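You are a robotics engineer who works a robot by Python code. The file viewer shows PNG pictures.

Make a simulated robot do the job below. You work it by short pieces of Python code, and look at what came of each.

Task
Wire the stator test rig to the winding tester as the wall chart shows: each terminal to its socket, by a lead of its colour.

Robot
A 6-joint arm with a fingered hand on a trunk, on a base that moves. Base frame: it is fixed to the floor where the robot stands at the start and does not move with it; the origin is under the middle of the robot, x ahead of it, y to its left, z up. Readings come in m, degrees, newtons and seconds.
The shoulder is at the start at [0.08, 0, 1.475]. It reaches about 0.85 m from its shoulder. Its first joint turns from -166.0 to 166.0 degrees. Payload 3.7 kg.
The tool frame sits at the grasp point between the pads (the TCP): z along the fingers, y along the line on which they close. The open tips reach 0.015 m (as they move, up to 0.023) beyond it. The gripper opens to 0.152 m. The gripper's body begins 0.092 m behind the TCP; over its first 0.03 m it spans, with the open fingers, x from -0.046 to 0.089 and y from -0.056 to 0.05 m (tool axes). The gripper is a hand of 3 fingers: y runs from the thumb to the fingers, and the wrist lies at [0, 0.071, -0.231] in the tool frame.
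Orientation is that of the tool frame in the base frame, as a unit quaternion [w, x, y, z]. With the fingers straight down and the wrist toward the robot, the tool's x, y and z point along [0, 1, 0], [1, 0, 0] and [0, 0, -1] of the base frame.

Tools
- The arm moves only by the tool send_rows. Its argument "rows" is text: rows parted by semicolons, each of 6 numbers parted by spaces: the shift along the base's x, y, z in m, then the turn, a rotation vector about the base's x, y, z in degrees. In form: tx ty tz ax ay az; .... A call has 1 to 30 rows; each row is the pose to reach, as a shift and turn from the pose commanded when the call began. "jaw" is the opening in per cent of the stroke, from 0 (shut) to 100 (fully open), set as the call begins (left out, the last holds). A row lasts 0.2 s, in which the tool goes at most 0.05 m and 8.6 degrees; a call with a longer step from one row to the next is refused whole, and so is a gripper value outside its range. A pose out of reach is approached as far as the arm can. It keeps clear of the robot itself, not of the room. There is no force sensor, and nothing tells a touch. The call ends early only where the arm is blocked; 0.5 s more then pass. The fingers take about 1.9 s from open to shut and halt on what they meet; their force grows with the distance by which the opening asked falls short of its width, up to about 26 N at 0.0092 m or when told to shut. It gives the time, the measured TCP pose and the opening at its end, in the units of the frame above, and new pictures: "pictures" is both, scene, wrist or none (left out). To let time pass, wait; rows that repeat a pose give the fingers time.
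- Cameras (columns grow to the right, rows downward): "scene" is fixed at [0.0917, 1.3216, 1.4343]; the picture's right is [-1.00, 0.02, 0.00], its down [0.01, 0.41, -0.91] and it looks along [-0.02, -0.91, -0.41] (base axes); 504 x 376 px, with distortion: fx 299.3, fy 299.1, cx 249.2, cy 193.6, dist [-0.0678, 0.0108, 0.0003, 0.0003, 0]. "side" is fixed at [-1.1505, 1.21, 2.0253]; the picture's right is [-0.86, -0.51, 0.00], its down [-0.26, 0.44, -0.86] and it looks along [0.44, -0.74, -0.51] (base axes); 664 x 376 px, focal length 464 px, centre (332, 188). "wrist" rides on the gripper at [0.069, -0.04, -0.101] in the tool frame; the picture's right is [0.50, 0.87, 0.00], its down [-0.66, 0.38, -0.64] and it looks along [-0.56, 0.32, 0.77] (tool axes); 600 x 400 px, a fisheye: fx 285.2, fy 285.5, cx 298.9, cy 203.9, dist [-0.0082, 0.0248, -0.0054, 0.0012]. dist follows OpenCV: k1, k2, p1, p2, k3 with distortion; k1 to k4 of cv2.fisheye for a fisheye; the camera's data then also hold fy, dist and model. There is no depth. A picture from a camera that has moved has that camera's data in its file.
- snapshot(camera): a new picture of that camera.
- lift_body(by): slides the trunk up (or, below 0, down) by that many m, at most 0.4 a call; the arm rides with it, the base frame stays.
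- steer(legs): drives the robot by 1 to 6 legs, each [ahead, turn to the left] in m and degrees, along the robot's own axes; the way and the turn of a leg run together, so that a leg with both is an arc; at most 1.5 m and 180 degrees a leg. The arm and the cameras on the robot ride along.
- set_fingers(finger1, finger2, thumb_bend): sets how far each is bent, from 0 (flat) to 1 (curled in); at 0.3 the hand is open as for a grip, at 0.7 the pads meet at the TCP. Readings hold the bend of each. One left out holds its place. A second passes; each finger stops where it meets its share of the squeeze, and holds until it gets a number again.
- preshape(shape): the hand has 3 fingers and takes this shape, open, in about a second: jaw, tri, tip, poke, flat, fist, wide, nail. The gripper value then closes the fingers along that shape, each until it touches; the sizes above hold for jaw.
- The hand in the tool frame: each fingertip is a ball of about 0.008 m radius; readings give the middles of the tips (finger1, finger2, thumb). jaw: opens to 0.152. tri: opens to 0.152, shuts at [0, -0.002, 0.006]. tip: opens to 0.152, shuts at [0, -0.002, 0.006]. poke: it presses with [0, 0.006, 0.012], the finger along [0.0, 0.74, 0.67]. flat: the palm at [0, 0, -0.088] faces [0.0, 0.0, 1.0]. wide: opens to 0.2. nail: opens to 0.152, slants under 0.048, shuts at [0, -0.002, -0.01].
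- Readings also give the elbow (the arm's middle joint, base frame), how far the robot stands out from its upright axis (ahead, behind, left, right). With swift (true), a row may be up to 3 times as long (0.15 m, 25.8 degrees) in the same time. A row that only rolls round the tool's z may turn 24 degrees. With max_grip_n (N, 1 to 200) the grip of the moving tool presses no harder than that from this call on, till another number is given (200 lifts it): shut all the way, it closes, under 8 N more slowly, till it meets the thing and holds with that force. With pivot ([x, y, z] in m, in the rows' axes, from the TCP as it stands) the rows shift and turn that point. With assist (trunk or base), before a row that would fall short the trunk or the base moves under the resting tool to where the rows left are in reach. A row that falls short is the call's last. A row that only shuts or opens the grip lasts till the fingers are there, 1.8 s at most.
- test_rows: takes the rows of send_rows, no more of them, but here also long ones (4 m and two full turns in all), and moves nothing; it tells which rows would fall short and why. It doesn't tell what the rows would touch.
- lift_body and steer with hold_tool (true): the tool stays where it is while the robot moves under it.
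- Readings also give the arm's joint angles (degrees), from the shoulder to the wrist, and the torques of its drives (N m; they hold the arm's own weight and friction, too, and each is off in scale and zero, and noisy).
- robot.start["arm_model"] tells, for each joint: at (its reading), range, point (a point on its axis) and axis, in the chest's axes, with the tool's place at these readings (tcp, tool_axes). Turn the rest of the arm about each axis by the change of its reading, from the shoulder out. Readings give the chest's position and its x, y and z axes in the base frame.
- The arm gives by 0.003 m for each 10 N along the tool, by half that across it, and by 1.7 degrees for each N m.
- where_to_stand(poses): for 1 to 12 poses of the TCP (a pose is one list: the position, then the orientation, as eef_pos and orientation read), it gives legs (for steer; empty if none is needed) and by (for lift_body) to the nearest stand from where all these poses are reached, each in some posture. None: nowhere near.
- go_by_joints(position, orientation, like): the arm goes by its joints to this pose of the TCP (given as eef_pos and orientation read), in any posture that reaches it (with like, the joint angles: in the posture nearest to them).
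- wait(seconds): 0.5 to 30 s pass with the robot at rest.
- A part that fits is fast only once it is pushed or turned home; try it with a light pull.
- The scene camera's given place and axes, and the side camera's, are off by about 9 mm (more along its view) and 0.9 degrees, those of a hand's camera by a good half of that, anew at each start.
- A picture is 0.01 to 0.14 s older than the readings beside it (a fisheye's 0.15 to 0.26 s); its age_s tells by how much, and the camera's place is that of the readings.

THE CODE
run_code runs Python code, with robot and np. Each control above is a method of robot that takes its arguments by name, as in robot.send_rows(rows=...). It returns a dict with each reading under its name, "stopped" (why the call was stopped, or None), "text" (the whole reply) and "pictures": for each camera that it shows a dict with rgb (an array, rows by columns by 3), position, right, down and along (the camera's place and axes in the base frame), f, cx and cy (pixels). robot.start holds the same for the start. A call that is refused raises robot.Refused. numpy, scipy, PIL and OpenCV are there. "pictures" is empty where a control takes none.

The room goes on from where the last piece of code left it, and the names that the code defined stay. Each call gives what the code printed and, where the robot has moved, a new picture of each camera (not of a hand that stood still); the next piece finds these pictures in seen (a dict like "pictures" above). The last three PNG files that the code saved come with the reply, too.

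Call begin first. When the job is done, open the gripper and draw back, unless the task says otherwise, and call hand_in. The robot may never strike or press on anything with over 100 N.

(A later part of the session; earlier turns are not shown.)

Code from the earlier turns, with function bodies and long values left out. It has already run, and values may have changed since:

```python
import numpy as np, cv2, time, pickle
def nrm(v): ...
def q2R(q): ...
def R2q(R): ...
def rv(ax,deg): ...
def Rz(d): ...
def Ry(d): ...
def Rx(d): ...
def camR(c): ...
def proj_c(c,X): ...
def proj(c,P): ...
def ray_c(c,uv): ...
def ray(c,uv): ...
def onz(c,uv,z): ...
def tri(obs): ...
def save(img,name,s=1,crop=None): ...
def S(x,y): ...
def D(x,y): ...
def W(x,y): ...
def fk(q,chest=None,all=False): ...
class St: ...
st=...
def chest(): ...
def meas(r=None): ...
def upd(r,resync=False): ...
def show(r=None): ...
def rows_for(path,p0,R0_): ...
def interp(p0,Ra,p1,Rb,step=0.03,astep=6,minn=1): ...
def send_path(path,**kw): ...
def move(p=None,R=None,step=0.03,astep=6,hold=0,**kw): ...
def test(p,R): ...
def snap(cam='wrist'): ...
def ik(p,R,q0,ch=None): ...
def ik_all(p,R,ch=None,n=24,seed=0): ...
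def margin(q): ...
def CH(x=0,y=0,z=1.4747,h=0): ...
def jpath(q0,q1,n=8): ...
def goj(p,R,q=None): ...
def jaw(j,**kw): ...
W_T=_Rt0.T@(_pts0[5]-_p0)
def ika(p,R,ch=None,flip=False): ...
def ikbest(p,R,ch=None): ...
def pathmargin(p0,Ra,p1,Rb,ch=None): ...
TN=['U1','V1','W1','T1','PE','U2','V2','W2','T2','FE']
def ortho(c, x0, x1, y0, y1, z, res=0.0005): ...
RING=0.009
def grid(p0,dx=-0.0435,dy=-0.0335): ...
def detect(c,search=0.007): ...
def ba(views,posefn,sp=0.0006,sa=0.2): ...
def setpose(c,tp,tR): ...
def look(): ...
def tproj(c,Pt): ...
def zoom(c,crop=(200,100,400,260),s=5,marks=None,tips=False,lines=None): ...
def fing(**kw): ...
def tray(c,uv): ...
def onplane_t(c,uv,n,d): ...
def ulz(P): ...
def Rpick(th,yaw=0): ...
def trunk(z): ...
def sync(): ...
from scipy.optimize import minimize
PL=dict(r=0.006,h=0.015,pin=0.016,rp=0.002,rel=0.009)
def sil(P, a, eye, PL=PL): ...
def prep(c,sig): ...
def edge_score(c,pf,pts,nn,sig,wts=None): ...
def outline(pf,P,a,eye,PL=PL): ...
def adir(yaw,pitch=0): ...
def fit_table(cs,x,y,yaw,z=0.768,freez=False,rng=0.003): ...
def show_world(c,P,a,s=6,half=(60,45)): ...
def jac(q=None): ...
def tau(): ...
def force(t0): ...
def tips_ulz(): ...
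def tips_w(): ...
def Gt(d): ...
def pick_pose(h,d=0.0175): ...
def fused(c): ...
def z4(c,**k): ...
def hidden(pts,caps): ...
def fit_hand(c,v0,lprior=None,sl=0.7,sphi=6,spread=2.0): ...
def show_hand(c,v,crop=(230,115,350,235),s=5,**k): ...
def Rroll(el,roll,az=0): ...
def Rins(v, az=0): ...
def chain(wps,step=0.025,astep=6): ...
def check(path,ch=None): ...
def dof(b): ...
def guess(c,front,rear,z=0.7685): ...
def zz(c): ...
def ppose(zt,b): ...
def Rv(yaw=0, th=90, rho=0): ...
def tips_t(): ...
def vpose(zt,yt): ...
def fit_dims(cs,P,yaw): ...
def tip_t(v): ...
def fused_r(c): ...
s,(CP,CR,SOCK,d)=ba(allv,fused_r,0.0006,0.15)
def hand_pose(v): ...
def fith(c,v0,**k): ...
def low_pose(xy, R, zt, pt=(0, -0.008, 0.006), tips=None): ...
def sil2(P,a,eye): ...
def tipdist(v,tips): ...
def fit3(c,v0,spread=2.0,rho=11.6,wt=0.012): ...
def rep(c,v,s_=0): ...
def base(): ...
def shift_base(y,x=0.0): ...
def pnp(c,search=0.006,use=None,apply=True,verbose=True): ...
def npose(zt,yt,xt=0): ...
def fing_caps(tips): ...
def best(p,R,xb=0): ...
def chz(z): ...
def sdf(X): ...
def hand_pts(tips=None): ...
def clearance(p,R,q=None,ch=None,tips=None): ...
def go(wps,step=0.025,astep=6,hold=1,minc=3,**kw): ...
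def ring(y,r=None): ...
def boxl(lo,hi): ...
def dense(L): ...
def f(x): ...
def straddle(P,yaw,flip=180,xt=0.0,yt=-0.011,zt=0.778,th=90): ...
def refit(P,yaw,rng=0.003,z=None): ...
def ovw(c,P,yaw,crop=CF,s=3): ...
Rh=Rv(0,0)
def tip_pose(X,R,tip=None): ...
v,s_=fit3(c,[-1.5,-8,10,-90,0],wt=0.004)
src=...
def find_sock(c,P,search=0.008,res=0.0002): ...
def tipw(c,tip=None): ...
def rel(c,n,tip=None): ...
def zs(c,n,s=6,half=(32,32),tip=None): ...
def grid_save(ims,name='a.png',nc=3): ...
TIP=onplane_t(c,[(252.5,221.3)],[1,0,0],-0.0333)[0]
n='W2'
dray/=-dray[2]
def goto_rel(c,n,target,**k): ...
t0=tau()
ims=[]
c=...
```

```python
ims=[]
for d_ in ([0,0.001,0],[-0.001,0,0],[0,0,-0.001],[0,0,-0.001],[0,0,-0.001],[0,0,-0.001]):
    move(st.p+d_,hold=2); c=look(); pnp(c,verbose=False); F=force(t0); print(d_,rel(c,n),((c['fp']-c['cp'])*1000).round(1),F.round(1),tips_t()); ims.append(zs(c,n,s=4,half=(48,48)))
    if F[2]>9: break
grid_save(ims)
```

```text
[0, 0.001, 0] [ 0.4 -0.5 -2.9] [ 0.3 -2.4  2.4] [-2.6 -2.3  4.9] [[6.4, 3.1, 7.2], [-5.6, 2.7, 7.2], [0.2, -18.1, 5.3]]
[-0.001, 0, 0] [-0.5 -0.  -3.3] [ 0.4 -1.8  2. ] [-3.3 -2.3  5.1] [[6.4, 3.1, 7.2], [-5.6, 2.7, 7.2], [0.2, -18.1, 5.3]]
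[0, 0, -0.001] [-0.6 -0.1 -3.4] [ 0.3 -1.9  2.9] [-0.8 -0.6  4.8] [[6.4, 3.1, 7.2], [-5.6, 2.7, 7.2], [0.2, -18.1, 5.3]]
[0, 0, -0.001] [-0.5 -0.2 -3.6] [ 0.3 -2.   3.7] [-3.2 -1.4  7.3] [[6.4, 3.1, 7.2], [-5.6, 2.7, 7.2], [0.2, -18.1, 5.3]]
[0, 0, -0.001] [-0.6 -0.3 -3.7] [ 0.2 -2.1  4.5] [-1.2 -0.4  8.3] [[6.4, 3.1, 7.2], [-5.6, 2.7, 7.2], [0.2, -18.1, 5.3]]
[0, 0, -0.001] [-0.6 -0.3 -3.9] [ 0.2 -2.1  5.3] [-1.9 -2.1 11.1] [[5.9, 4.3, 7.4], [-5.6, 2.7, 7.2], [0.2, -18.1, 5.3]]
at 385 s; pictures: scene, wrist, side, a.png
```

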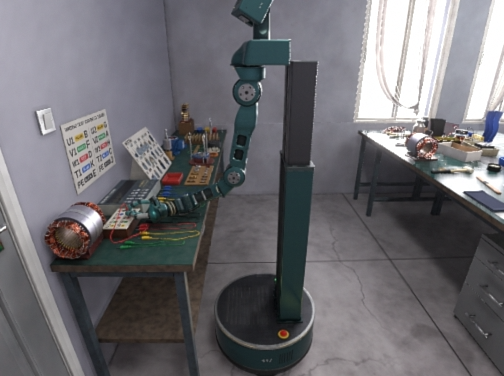

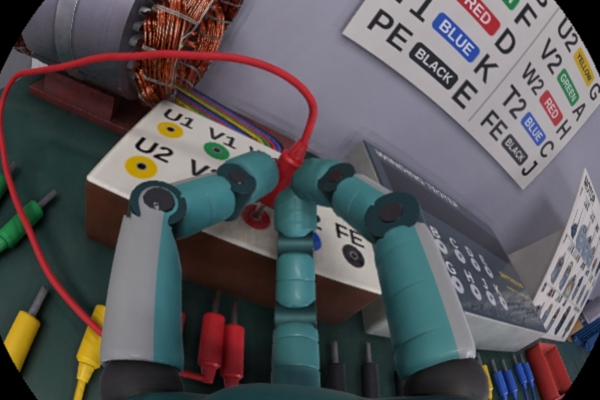

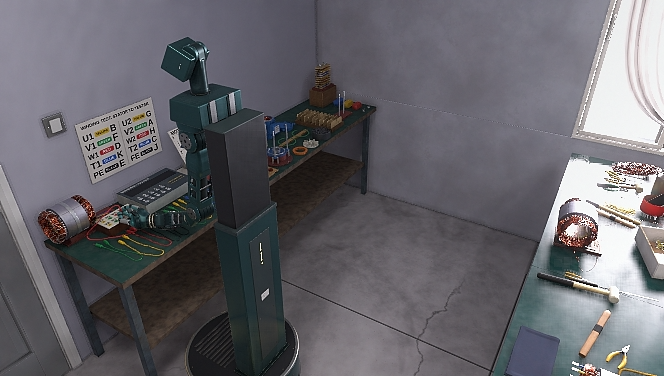

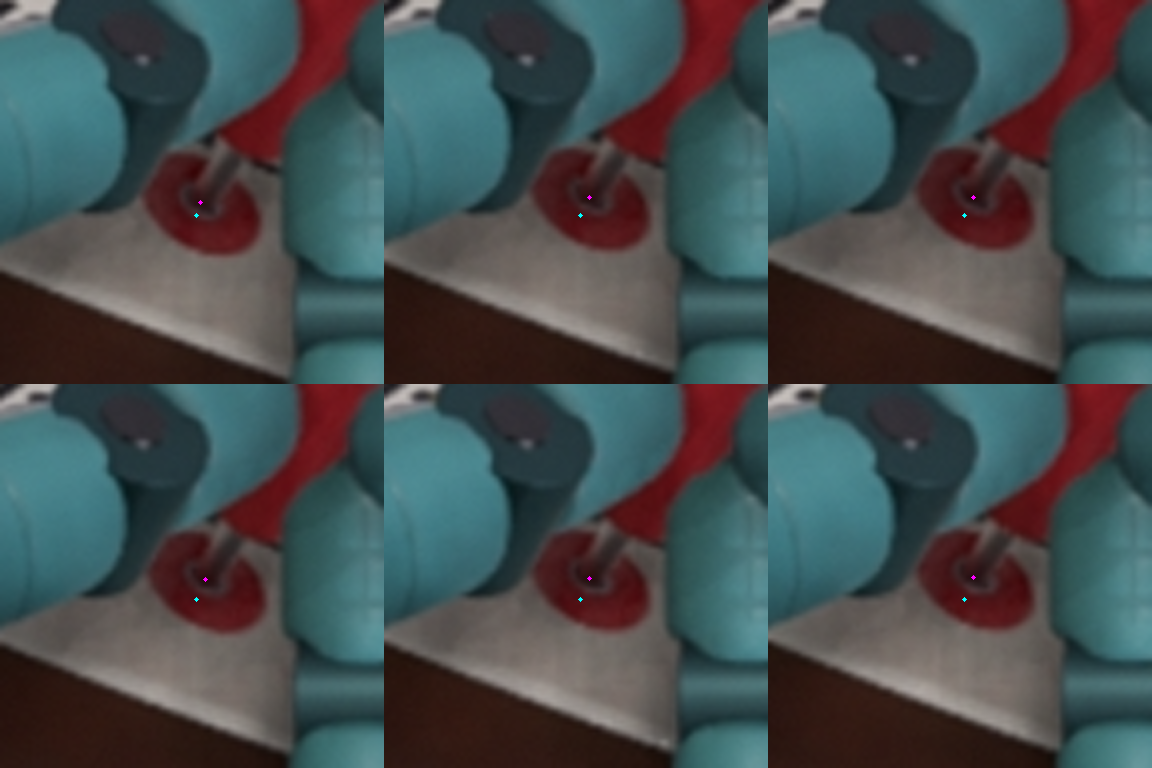

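```python
def tavg(n_=4):
    T=[]
    for k in range(n_): upd(robot.wait(seconds=0.5)); T.append(tau())
    return np.mean(T,0),np.std(T,0)
t1,s1=tavg(); print(t1,s1)
J=jac(); 
move(st.p+[0,0,0.0055],hold=2); t2,s2=tavg(); print(t2,s2); c=look(); pnp(c); print(rel(c,n))
dt=t1-t2; print('dtau',dt)
W6=-np.linalg.solve(J.T,dt); print('wrench at TCP',W6)
for X,nm in (([-0.033,-0.008,0.01],'pin'),([-0.017,0.01,-0.016],'dj'),([-0.036,0.02,-0.043],'kn'),([-0.046,0,-0.12],'palm'),(W_T,'wrist')):
    r_=Rh@np.array(X); Jp=J[:3]+np.cross(J[3:].T,r_).T; w=np.array([1,1,1,3,3,3.])
    F,res,_,_=np.linalg.lstsq(Jp.T*w[:,None],-dt*w,rcond=None); print(nm,F,res)
print('distal joint',onplane_t(c,[(240.5,178.5)],[1,0,0],0.0095),'knuckle',onplane_t(c,[(155,199)],[1,0,0],0.011),c['tips'][2])
save(seen['scene']['rgb'],'a.png',8,(90,170,230,260)); save(seen['side']['rgb'],'b.png',7,(80,170,240,280))
```

```text
[-0.92    3.6     0.7975 -0.2975  0.3875  0.905 ] [0.4956 0.2979 0.2929 0.0526 0.046  0.0698]
[-0.375   7.8075  4.8425  0.48   -0.2975 -0.0225] [0.3775 0.1452 0.1599 0.0374 0.0409 0.037 ]
pnp n=8 med 0.04 px max 0.1; true-cmd [-0.1 -1.6  0.5] [-0.46  0.02 -0.19]
[-1.1  0.3 -3.3]
dtau [-0.545  -4.2075 -4.045  -0.7775  0.685   0.9275]
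wrench at TCP [-1.2284 -0.3738  9.9407 -0.1997  0.2478 -0.4153]
pin [-0.0343 -1.4832  8.3334] [0.2998]
dj [-0.6462 -1.6725  9.2985] [0.1615]
kn [-1.3566 -1.8554 10.5569] [0.2102]
palm [-0.8252 -2.5024 12.415 ] [4.1661]
wrist [-3.1013 -1.7284 20.0513] [17.3667]
distal joint [[ 0.0095 -0.0281 -0.0145]] knuckle [[ 0.011  -0.052  -0.0427]] [ 0.0002 -0.0181  0.0053]
at 389 s; pictures: scene, wrist, side, a.png, b.png
```

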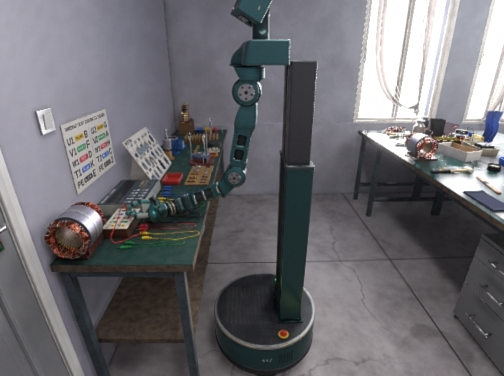

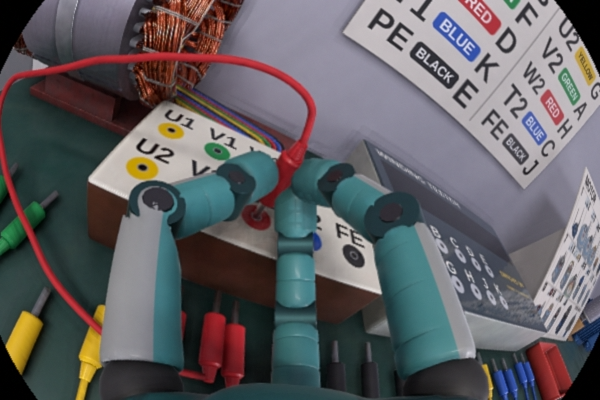

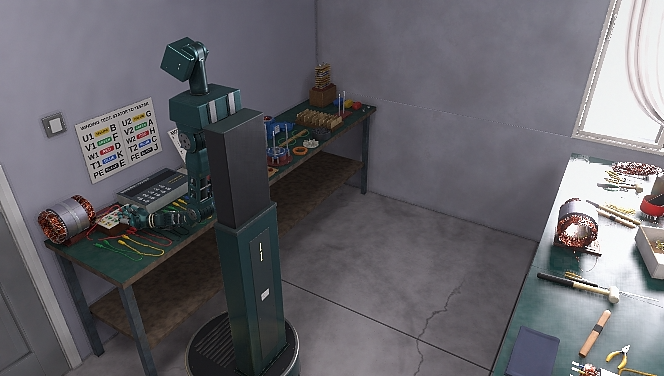

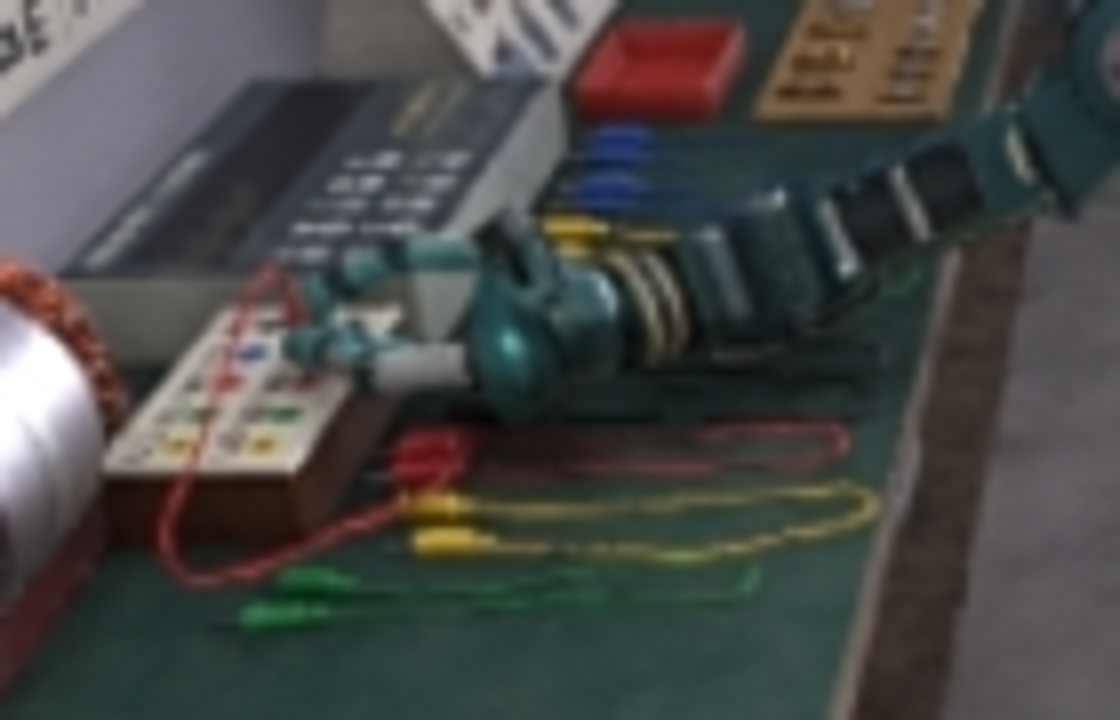

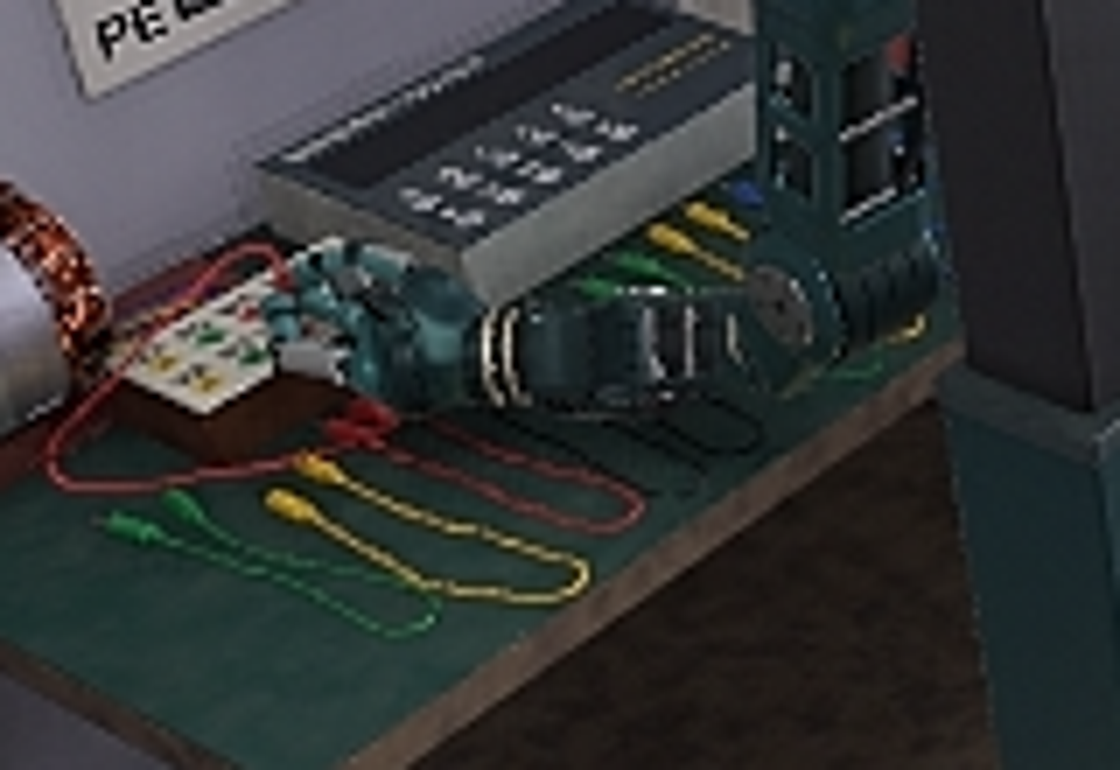

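```python
src=r'''
def about(X,Rw,d=(0,0,0),p=None,R=None):
    p=st.p if p is None else p; R=st.R if R is None else R
    return np.array(X)+Rw@(p-np.array(X))+np.array(d),Rw@R
def arc(X,ax,deg,step=3,d=(0,0,0)):
    n_=max(1,int(np.ceil(abs(deg)/step))); return [about(X,rv(ax,deg*k/n_),np.array(d)*k/n_) for k in range(1,n_+1)]
def run(path,hold=2,minc=-6,**kw):
    m,j=check(path); cl=min(clearance(p,R,ikbest(p,R)[0]) for p,R in path) if m>0 else (0,)
    if m<3 or j>25 or cl[0]<minc: raise RuntimeError('margin %s jump %s clearance %s'%(m,j,cl))
    return send_path(path+[path[-1]]*hold,**kw)
'''
open('h25.py','w').write(src); exec(src)
X=st.p+st.R@TIP; ims=[]
path=arc(X,[0,0,1],-30,3); print(check(path),[ikbest(p,R)[0].round(0).tolist() for p,R in path[::3]])
run(path); c=look(); pnp(c); print(rel(c,n),tips_t()); ims.append(zs(c,n,s=4,half=(48,48)))
t0=tavg(2)[0]
for k in range(5):
    move(st.p+[0,0,-0.001],hold=2); c=look(); pnp(c,verbose=False); F=force(t0); print(rel(c,n),((c['fp']-c['cp'])*1000).round(1),F.round(1),tips_t()); ims.append(zs(c,n,s=4,half=(48,48)))
    if F[2]>5: break
grid_save(ims)
```

```text
(-13, 347) [[1.0, 3.0, 0.0, 63.0, 117.0, -45.0, -36.0], [-7.0, 2.0, 0.0, 64.0, 136.0, -32.0, -51.0], [-15.0, 3.0, 0.0, 63.0, 170.0, -25.0, -81.0], [-23.0, 6.0, 0.0, 59.0, -153.0, -28.0, -114.0]]
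Traceback (most recent call last):
  File "code60", line 16, in <module>
    run(path); c=look(); pnp(c); print(rel(c,n),tips_t()); ims.append(zs(c,n,s=4,half=(48,48)))
    ~~~^^^^^^
RuntimeError: margin -13 jump 347 clearance (0,)
at 389 s; pictures: none, as the robot has not moved
```

```python
def stage_pose(n_,az,el,D=0.008,ctr=np.array([-0.004,-0.0076,0.0105])):
    R=Rv(az,el); C=SOCK[n_]+[0,0,0.0315-D]
    return C-R@ctr,R
for n_,yb in (('W2',0.137),('U2',0.137),('U2',0.05),('U2',0.0),('F',0.05)):
    for zt in (1.15,1.2,1.25,1.3,1.35):
        ch=CH(y=yb,z=zt); o=[]
        for az,el in ((0,0),(-15,0),(-30,0),(-30,20),(-30,45),(-30,70),(-30,90)):
            p,R=stage_pose(n_,az,el); q,m=ikbest(p,R,ch)
            o.append('%3d(%4d,%4d)'%(m,q[4],q[5]) if q is not None else '     --       ')
        q=ikbest(*stage_pose(n_,-30,0),ch)[0]
        print(n_,yb,zt,' '.join(o), fk(q,ch,True)[2][3].round(2) if q is not None else '')
```

```text
W2 0.137 1.15  39(  76, -46)  37(  49, -21)  41( -39, -18)  29(  -9, -47)  27(   6, -80)  14(  23,-100)   9(  36,-105) [0.11 0.15 0.81]
W2 0.137 1.2  50(  86, -45)  48(  78, -16)   7( -74, -11)  37( -11, -36)  32(   7, -70)  22(  23, -92)  15(  35, -99) [0.11 0.15 0.86]
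W2 0.137 1.25  63(  97, -45)  49( 114, -18)  27(-124, -13)  47( -16, -26)  39(   7, -60)  31(  23, -83)  22(  34, -92) [0.11 0.15 0.91]
W2 0.137 1.3  55( 108, -48)  25( 138, -25)  14(-149, -23)  41( -26, -15)  48(   8, -49)  39(  23, -75)  29(  34, -85) [0.13 0.16 0.96]
W2 0.137 1.35  43( 120, -54)  11( 152, -37)   2(-161, -38)  -1( -68,  -7)  58(  10, -39)  49(  25, -65)  38(  35, -76) [0.18 0.17 1.02]
U2 0.137 1.15  40(  67, -33)  41(  11, -14)  23( -61, -26)  35( -23, -48)  32(  -2, -78)  18(  17, -96)  12(  32,-102) [0.13 0.17 0.81]
U2 0.137 1.2  50(  84, -31)  51(  41,  -4)  -2( -84, -22)  40( -28, -39)  37(  -2, -68)  26(  17, -88)  19(  31, -95) [0.13 0.17 0.86]
U2 0.137 1.25  61( 102, -32)   3( 160,  -8)  14(-110, -24)  30( -37, -30)  44(  -2, -58)  34(  17, -80)  26(  31, -88) [0.14 0.17 0.91]
U2 0.137 1.3  44( 119, -36)  -7( 171, -20)  31(-132, -31)  12( -53, -22)  46(  -2, -48)  44(  18, -70)  34(  31, -80) [0.16 0.19 0.97]
U2 0.137 1.35  30( 133, -45) -11( 175, -36)  14(-149, -49)   4( -84, -17)  45(  -3, -37)  49(  19, -61)  43(  33, -71) [0.22 0.22 1.05]
U2 0.05 1.15  44(  48, -20)  41( -41, -17)   9( -75, -35)  33( -38, -50)  38( -12, -75)  23(   9, -91)  19(  26, -95) [0.16 0.13 0.83]
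U2 0.05 1.2  55(  79, -15)   2( -80, -11)  -6( -91, -33)  24( -44, -43)  36( -12, -66)  31(   9, -83)  26(  26, -88) [0.16 0.13 0.88]
U2 0.05 1.25  44( 119, -17)  32(-129, -14)  15(-109, -36)  12( -54, -36)  33( -14, -56)  34(  10, -74)  32(  26, -81) [0.17 0.14 0.93]
U2 0.05 1.3  20( 143, -25)  10(-153, -25)  33(-127, -44)  -6( -69, -30)  30( -16, -46)  36(  10, -65)  37(  27, -72) [0.2  0.17 1.  ]
U2 0.05 1.35   6( 157, -41)      --             --         17( -93, -28)  25( -20, -36)  38(  11, -55)  43(  30, -63) 
U2 0.0 1.15  49(  29, -14)  25( -58, -20)   2( -81, -39)  26( -44, -51)  33( -17, -72)  27(   6, -87)  23(  23, -90) [0.18 0.11 0.84]
U2 0.0 1.2  60(  74,  -7)  -7( -89, -17)   0( -95, -39)  16( -51, -44)  30( -18, -64)  28(   6, -79)  26(  23, -84) [0.18 0.12 0.89]
U2 0.0 1.25  20( 143, -11)  26(-123, -21)  20(-111, -42)   3( -61, -38)  26( -19, -55)  29(   6, -70)  29(  24, -76) [0.2  0.13 0.96]
U2 0.0 1.3   1( 162, -24)  18(-145, -32)      --          0( -77, -34)  21( -23, -45)  31(   6, -61)  33(  25, -67) 
U2 0.0 1.35      --             --             --         30(-103, -34)  14( -29, -35)  32(   7, -50)  40(  28, -56) 
F 0.05 1.15  39(  79, -57)  35(  62, -32)  37(  -1, -16)  25(   4, -49)  25(  14, -84)  11(  28,-103)   5(  39,-109) [0.1  0.05 0.81]
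F 0.05 1.2  50(  86, -56)  46(  79, -28)  47(  -5,  -5)  33(   5, -38)  30(  15, -74)  18(  27, -96)  11(  37,-103) [0.09 0.05 0.86]
F 0.05 1.25  58(  93, -56)  58(  99, -28) -10(-174,  -5)  43(   6, -27)  37(  16, -64)  26(  27, -88)  18(  37, -96) [0.1  0.05 0.91]
F 0.05 1.3  57( 101, -57)  45( 118, -32) -14(-178, -17)  54(  10, -17)  45(  18, -54)  35(  28, -79)  25(  36, -89) [0.12 0.06 0.96]
F 0.05 1.35  46( 109, -62)  30( 133, -40) -14(-178, -31)  61(  30,  -6)  55(  21, -44)  43(  29, -71)  33(  37, -81) [0.15 0.06 1.01]
at 389 s; pictures: none, as the robot has not moved
```

```python
CTR=np.array([-0.0018,-0.0076,0.0112])
def zp(c,s=3): return zoom(c,(205,125,345,265),s)
t0=tavg(2)[0]; ims=[]
def stat(tag=''):
    c=look(); pnp(c,verbose=False); F=force(t0); print(tag,'ctr',rel(c,n,CTR),'dev',((c['fp']-c['cp'])*1000).round(1),'F',F.round(1),tips_t()); return c,F
c,F=stat('start'); ims.append(zp(c))
run(arc(SOCK[n],[0,1,0],5,2.5,d=(0,0,-0.002))); c,F=stat('5'); ims.append(zp(c))
for k in range(2):
    run(arc(st.p+st.R@CTR,[0,1,0],5,2.5,d=(-0.001,0,-0.002))); c,F=stat(str(10+5*k)); ims.append(zp(c))
    if F[2]>6: break
grid_save(ims,nc=2)
```

```text
start ctr [-1.5  0.5 28.2] dev [-0.1 -1.6  0.5] F [-0.   0.1 -0.2] [[5.7, 2.4, 6.8], [-6.3, 3.1, 6.6], [0.2, -18.1, 5.3]]
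5 ctr [ 1.1  0.7 26.8] dev [ 0.  -1.4  0.9] F [0.9 0.5 1.3] [[6.2, 3.7, 6.8], [-6.3, 3.1, 6.6], [0.0, -18.1, 4.7]]
10 ctr [-0.1  0.8 24. ] dev [-0.1 -1.3  0.2] F [ 2.4  1.8 -2.2] [[6.1, 3.0, 6.8], [-6.3, 3.1, 6.6], [0.2, -15.0, 3.6]]
15 ctr [-1.2  0.1 22.9] dev [-0.3 -2.   1. ] F [ 1.3  2.3 -2. ] [[6.1, 3.0, 6.8], [-6.3, 3.1, 6.6], [0.6, -12.1, 4.7]]
at 394 s; pictures: scene, wrist, side, a.png
```

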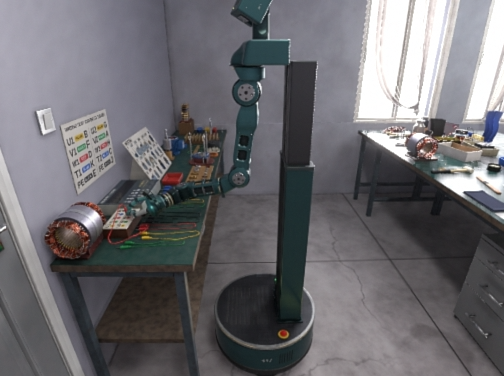

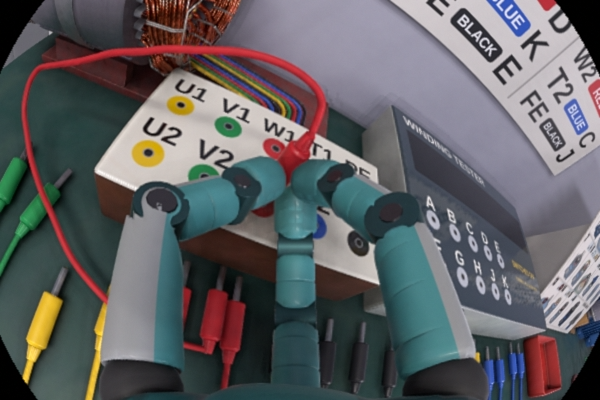

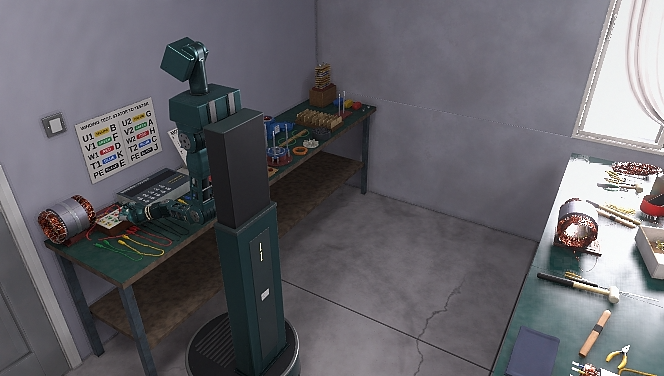

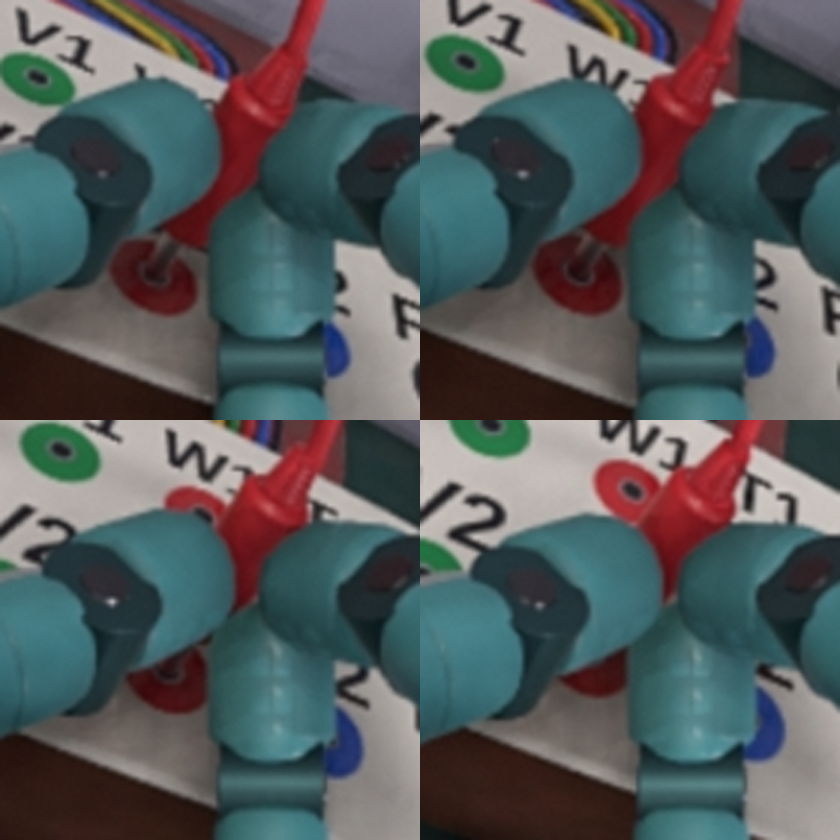

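```python
fing(thumb_bend=0.58); c=look(); ims=[zoom(c,(195,110,365,270),3)]
move(st.p+[-0.008,0,0.006],step=0.003,hold=1); fing(finger1=0.58,finger2=0.6,thumb_bend=0.55); upd(robot.wait(seconds=1)); c=look(); pnp(c); ims.append(zoom(c,(195,110,365,270),3))
grid_save(ims,nc=2); save(snap('side')['rgb'],'b.png',8,(80,180,180,260))
```

```text
pnp n=8 med 0.04 px max 0.1; true-cmd [ 0.4 -1.9  0.7] [-0.3  -0.11 -0.09]
at 399 s; pictures: scene, wrist, side, a.png, b.png
```

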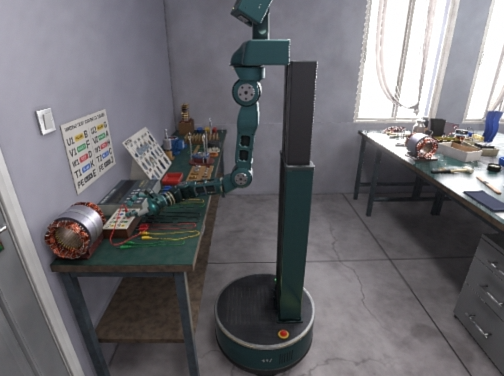

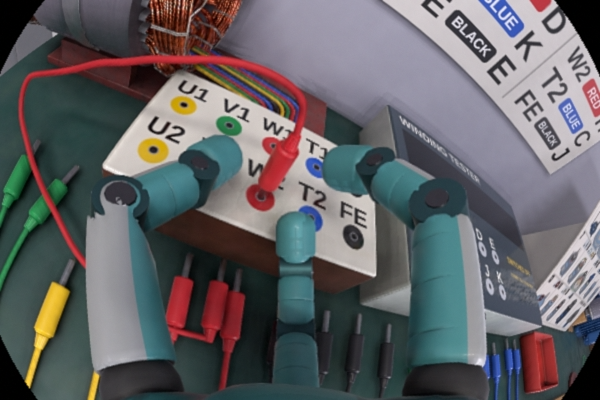

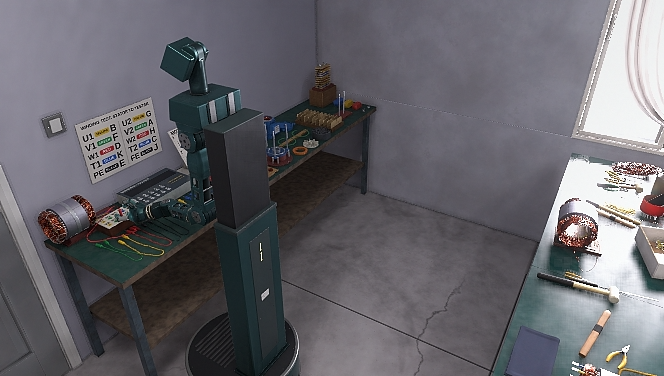

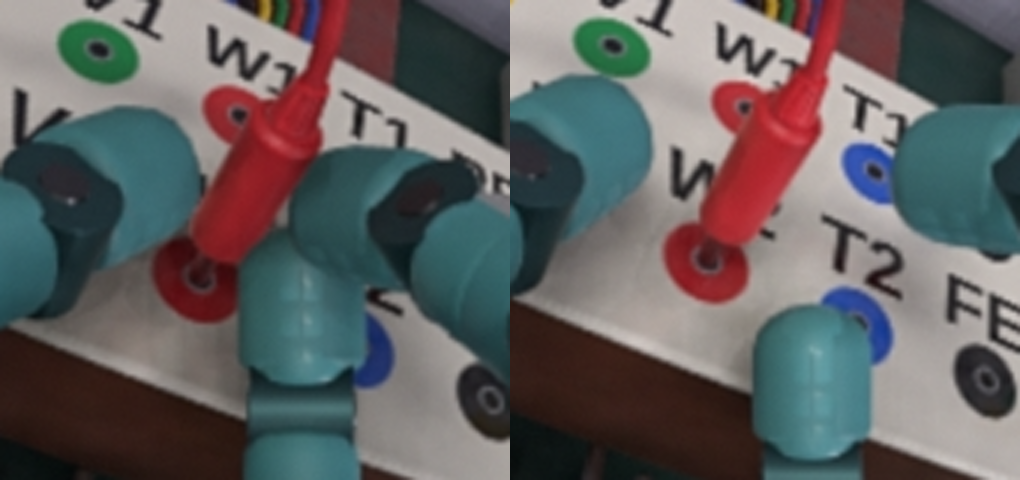

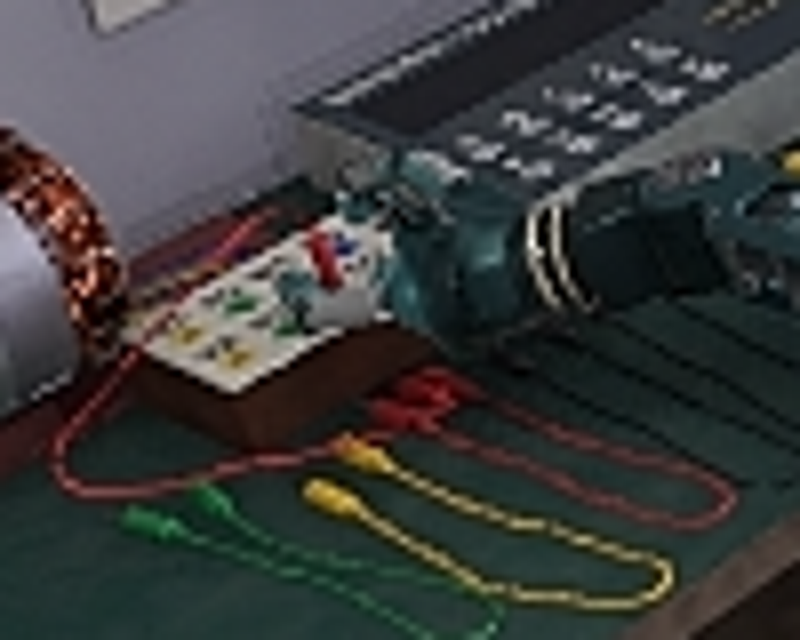

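```python
src=r'''
def sock_pose(n_,u):
    # u: depth of the pin (mm), lean of the top toward +x, +y (deg)
    up=nrm([np.tan(np.radians(u[1])),np.tan(np.radians(u[2])),1]); return SOCK[n_]+up*(PL['h']+PL['pin']-u[0]/1000),-up
def fit_sock(cs,n_,u0=(9,0,0),sp=(3,6,6)):
    def caps_w(c): return fing_caps(c['tips'])
    def sc(u,sig):
        P,a=sock_pose(n_,u); t=0
        for c in cs:
            pts,nn,tag=sil2(P,a,c['position']); w=np.array([1,0.0,1.3,2,0,0.7])[tag]*(~hidden((pts-c['fp'])@c['fR'],caps_w(c)))
            t+=edge_score(c,lambda X:proj(c,X),pts,nn,sig,w).sum()/max(w.sum(),30)
        return -t/len(cs)+0.0004*(u[1]**2+u[2]**2)
    rng=np.random.default_rng(0); X=[np.array(u0,float)]+[np.array(u0)+rng.normal(size=3)*sp for _ in range(200)]
    best=None
    for x in sorted(X,key=lambda u:sc(u,1.2))[:3]:
        for sig in (1.1,0.6):
            s=minimize(sc,x,args=(sig,),method='Nelder-Mead',options=dict(initial_simplex=np.vstack([x,x+np.eye(3)*[0.7,1.5,1.5]]),xatol=0.05,fatol=1e-3)); x=s.x
        if best is None or s.fun<best[0]: best=(s.fun,x)
    return best[1],-best[0]
def ovs(c,n_,u,s=3,half=(70,70)):
    P,a=sock_pose(n_,u); return show_world(c,P,a,s,half)
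'''
open('h26.py','w').write(src); exec(src)
u,s_=fit_sock([c],n); print(u,s_); c1=c; ims=[ovs(c,n,u)]
Pc,a=sock_pose(n,u)
def over(Pc,el,az=0,back=0.0,zt=0.0085): 
    R=Rv(az,el); return Pc-R@np.array([0,0,zt+back]),R
go([over(Pc,25,0,0.008),over(Pc,45,0,0.008)],step=0.01,astep=4,minc=-2); c2=look(); pnp(c2)
u,s_=fit_sock([c1,c2],n,u); print(u,s_); ims.append(ovs(c2,n,u))
Pc,a=sock_pose(n,u)
go([over(Pc,65,0,0.008),over(Pc,85,0,0.008)],step=0.01,astep=4,minc=-2); c=look(); pnp(c)
u,s_=fit_sock([c1,c2,c],n,u); print(u,s_); ims.append(ovs(c,n,u)); print(tips_t())
grid_save(ims)
```

```text
[ 2.5314 -0.5036  5.7694] 3.1229014507027366
pnp n=6 med 0.05 px max 0.1; true-cmd [ 0.8 -1.8  0.6] [ 0.01 -0.3   0.23]
<string>:12: RuntimeWarning: invalid value encountered in sqrt
[3.6002 1.4512 5.4845] 2.8988965332424055
pnp n=9 med 0.03 px max 0.1; true-cmd [ 0.6 -1.   0.6] [ 0.09 -0.17  0.35]
[3.9587 1.5933 5.5425] 2.8869298269417834
[[27.3, 16.0, 6.4], [-23.5, 12.8, 5.8], [0.2, -37.9, 5.7]]
at 404 s; pictures: scene, wrist, side, a.png
```

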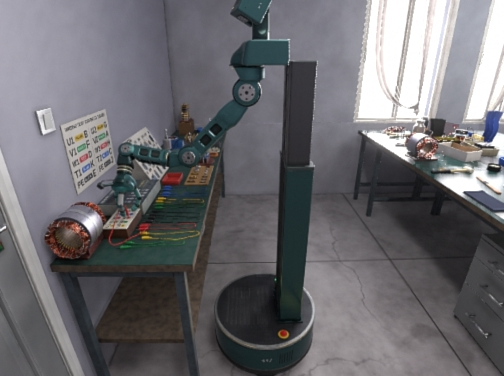

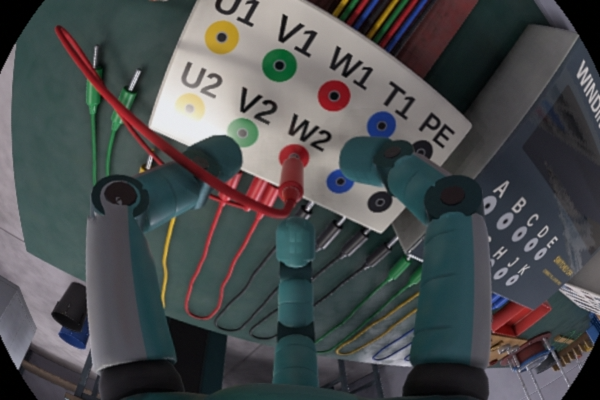

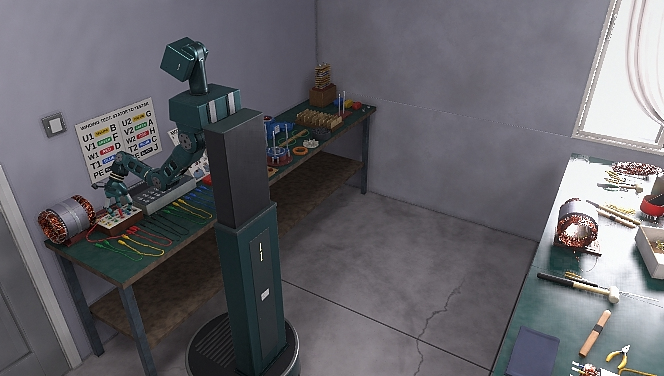

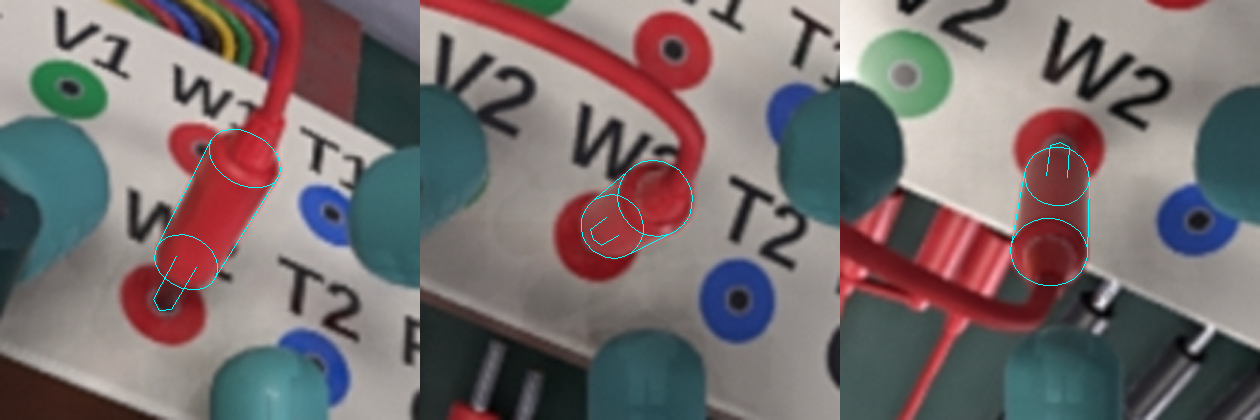

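```python
Pc,a=sock_pose(n,u); dev=c['fp']-c['cp']
p,R=over(Pc,88,0,0.0); go([(p-dev,R)],step=0.004,astep=2,minc=-2)
jaw(18,max_grip_n=8); upd(robot.wait(seconds=1)); c=look(); pnp(c); print(tips_t(),'plug in tool',c['fR'].T@(Pc-c['fp'])*1000); ims=[zp(c)]
t0=tau()
jaw(0,max_grip_n=8); upd(robot.wait(seconds=1)); c=look(); pnp(c); print(tips_t(),force(t0).round(1)); ims.append(zp(c))
for k in range(3):
    move(st.p+[0,0,0.002],hold=1); print(tips_t(),force(t0).round(1))
move(st.p+[0,0,0.008],step=0.004,hold=1); c=look(); pnp(c); print(tips_t(),force(t0).round(1)); ims.append(zp(c))
grid_save(ims)
```

```text
pnp n=13 med 0.04 px max 0.1; true-cmd [ 0.3 -0.9  1.2] [0.23 0.09 0.35]
[[18.6, 10.9, 5.8], [-19.2, 11.6, 6.2], [0.7, -21.8, 6.0]] plug in tool [0.2913 0.1018 9.132 ]
pnp n=14 med 0.05 px max 0.1; true-cmd [ 0.3 -0.9  1.1] [0.23 0.08 0.35]
[[10.9, 6.0, 5.9], [-11.1, 5.9, 6.1], [-0.4, -10.2, 5.8]] [ 0.4  0.9 -1. ]
[[10.9, 6.0, 5.9], [-11.1, 5.9, 6.1], [-0.4, -10.2, 5.8]] [ 0.3  0.2 -0.4]
[[10.9, 6.0, 5.9], [-11.1, 5.9, 6.1], [-0.4, -10.2, 5.8]] [ 0.5  0.4 -2.1]
[[10.9, 6.0, 5.9], [-11.1, 5.9, 6.1], [-0.4, -10.2, 5.8]] [ 0.4  0.4 -1.3]
pnp n=14 med 0.03 px max 0.1; true-cmd [ 0.3 -1.  -1.2] [0.21 0.09 0.38]
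[[10.9, 6.0, 5.9], [-11.1, 5.9, 6.1], [-0.4, -10.2, 5.8]] [-0.2  0.  -0.3]
at 412 s; pictures: scene, wrist, side, a.png
```

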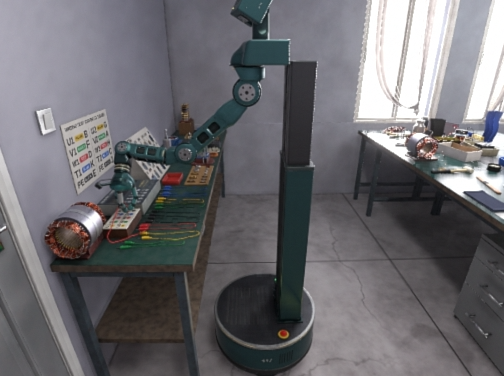

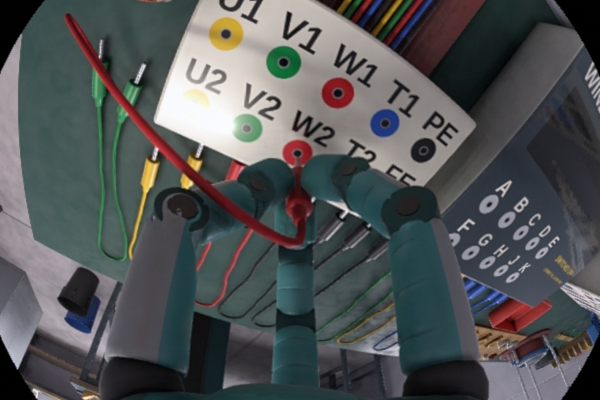

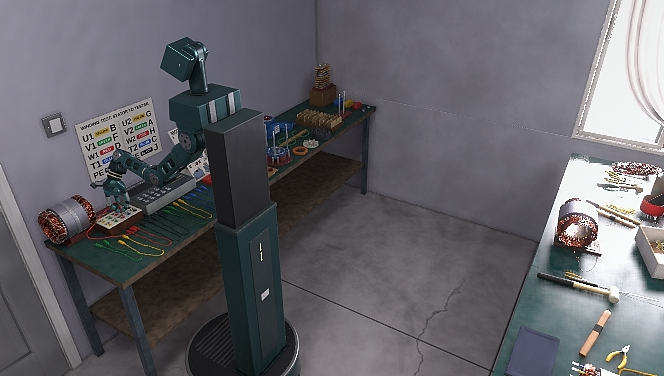

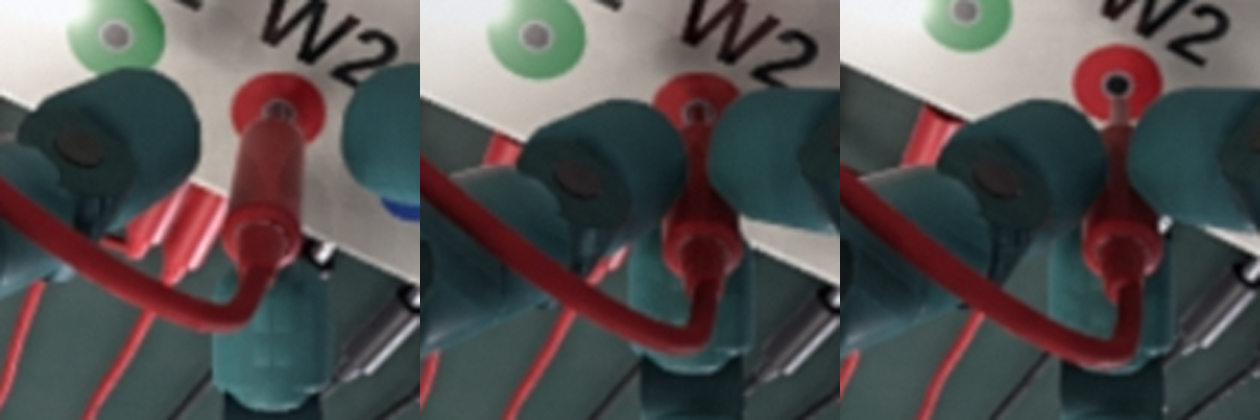

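```python
print(tproj(c,[[0,0.001,0.0406],[0,0.001,0.0426]]))
save(zoom(c,(270,130,330,190),10),'b.png')
TIP=onplane_t(c,[(297.6,158.8)],[0,0,1],0.0406)[0]; print(TIP)
n='W1'; ims=[]
go([(tip_pose(SOCK[n]+[0,0,0.010],st.R)-dev,None)],step=0.01,hold=2); c=look(); pnp(c); print(rel(c,n),check([(st.p+[0,0,-0.025],st.R)]))
for it in range(2):
    goto_rel(c,n,[0,0,0.002]); c=look(); pnp(c,verbose=False); print(rel(c,n)); ims.append(zs(c,n))
t0=tavg(2)[0]
for k in range(4):
    r_=rel(c,n)/1000
    move(st.p+[-r_[0]*0.7*(k<2),-r_[1]*0.7*(k<2),-0.0015],hold=2); c=look(); pnp(c,verbose=False); F=force(t0); print(rel(c,n),((c['fp']-c['cp'])*1000).round(1),F.round(1),tips_t()); ims.append(zs(c,n))
    if F[2]>5: break
grid_save(ims)
```

```text
[[295.788  155.5524]
 [295.8089 153.8192]]
[-0.0014  0.003   0.0406]
pnp n=7 med 0.03 px max 0.2; true-cmd [-0.3 -1.4  0.7] [0.24 0.2  0.35]
[-1.  -0.3 10.1] (-99, 0)
[-0.4  0.4  1.7]
[-0.  -0.6  1.7]
[-0.3  0.4  0.7] [-1.  -1.   0.6] [ 0.2 -0.2 -0.4] [[10.9, 6.0, 5.9], [-11.1, 5.9, 6.1], [-0.4, -10.2, 5.8]]
[-0.1  0.4 -0.7] [-1.1 -0.7  0.6] [ 0.5  0.4 -0.7] [[10.9, 6.0, 5.9], [-11.1, 5.9, 6.1], [-0.4, -10.2, 5.8]]
[ 0.1 -0.5 -1.9] [-0.8 -1.6  0.9] [ 0.  -0.5  0.1] [[10.9, 6.0, 5.9], [-11.1, 5.9, 6.1], [-0.4, -10.2, 5.8]]
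[ 0.  -0.5 -3.5] [-1.  -1.6  0.9] [ 0.1 -0.2 -1.2] [[10.9, 6.0, 5.9], [-11.1, 5.9, 6.1], [-0.4, -10.2, 5.8]]
at 419 s; pictures: scene, wrist, side, b.png, a.png
```

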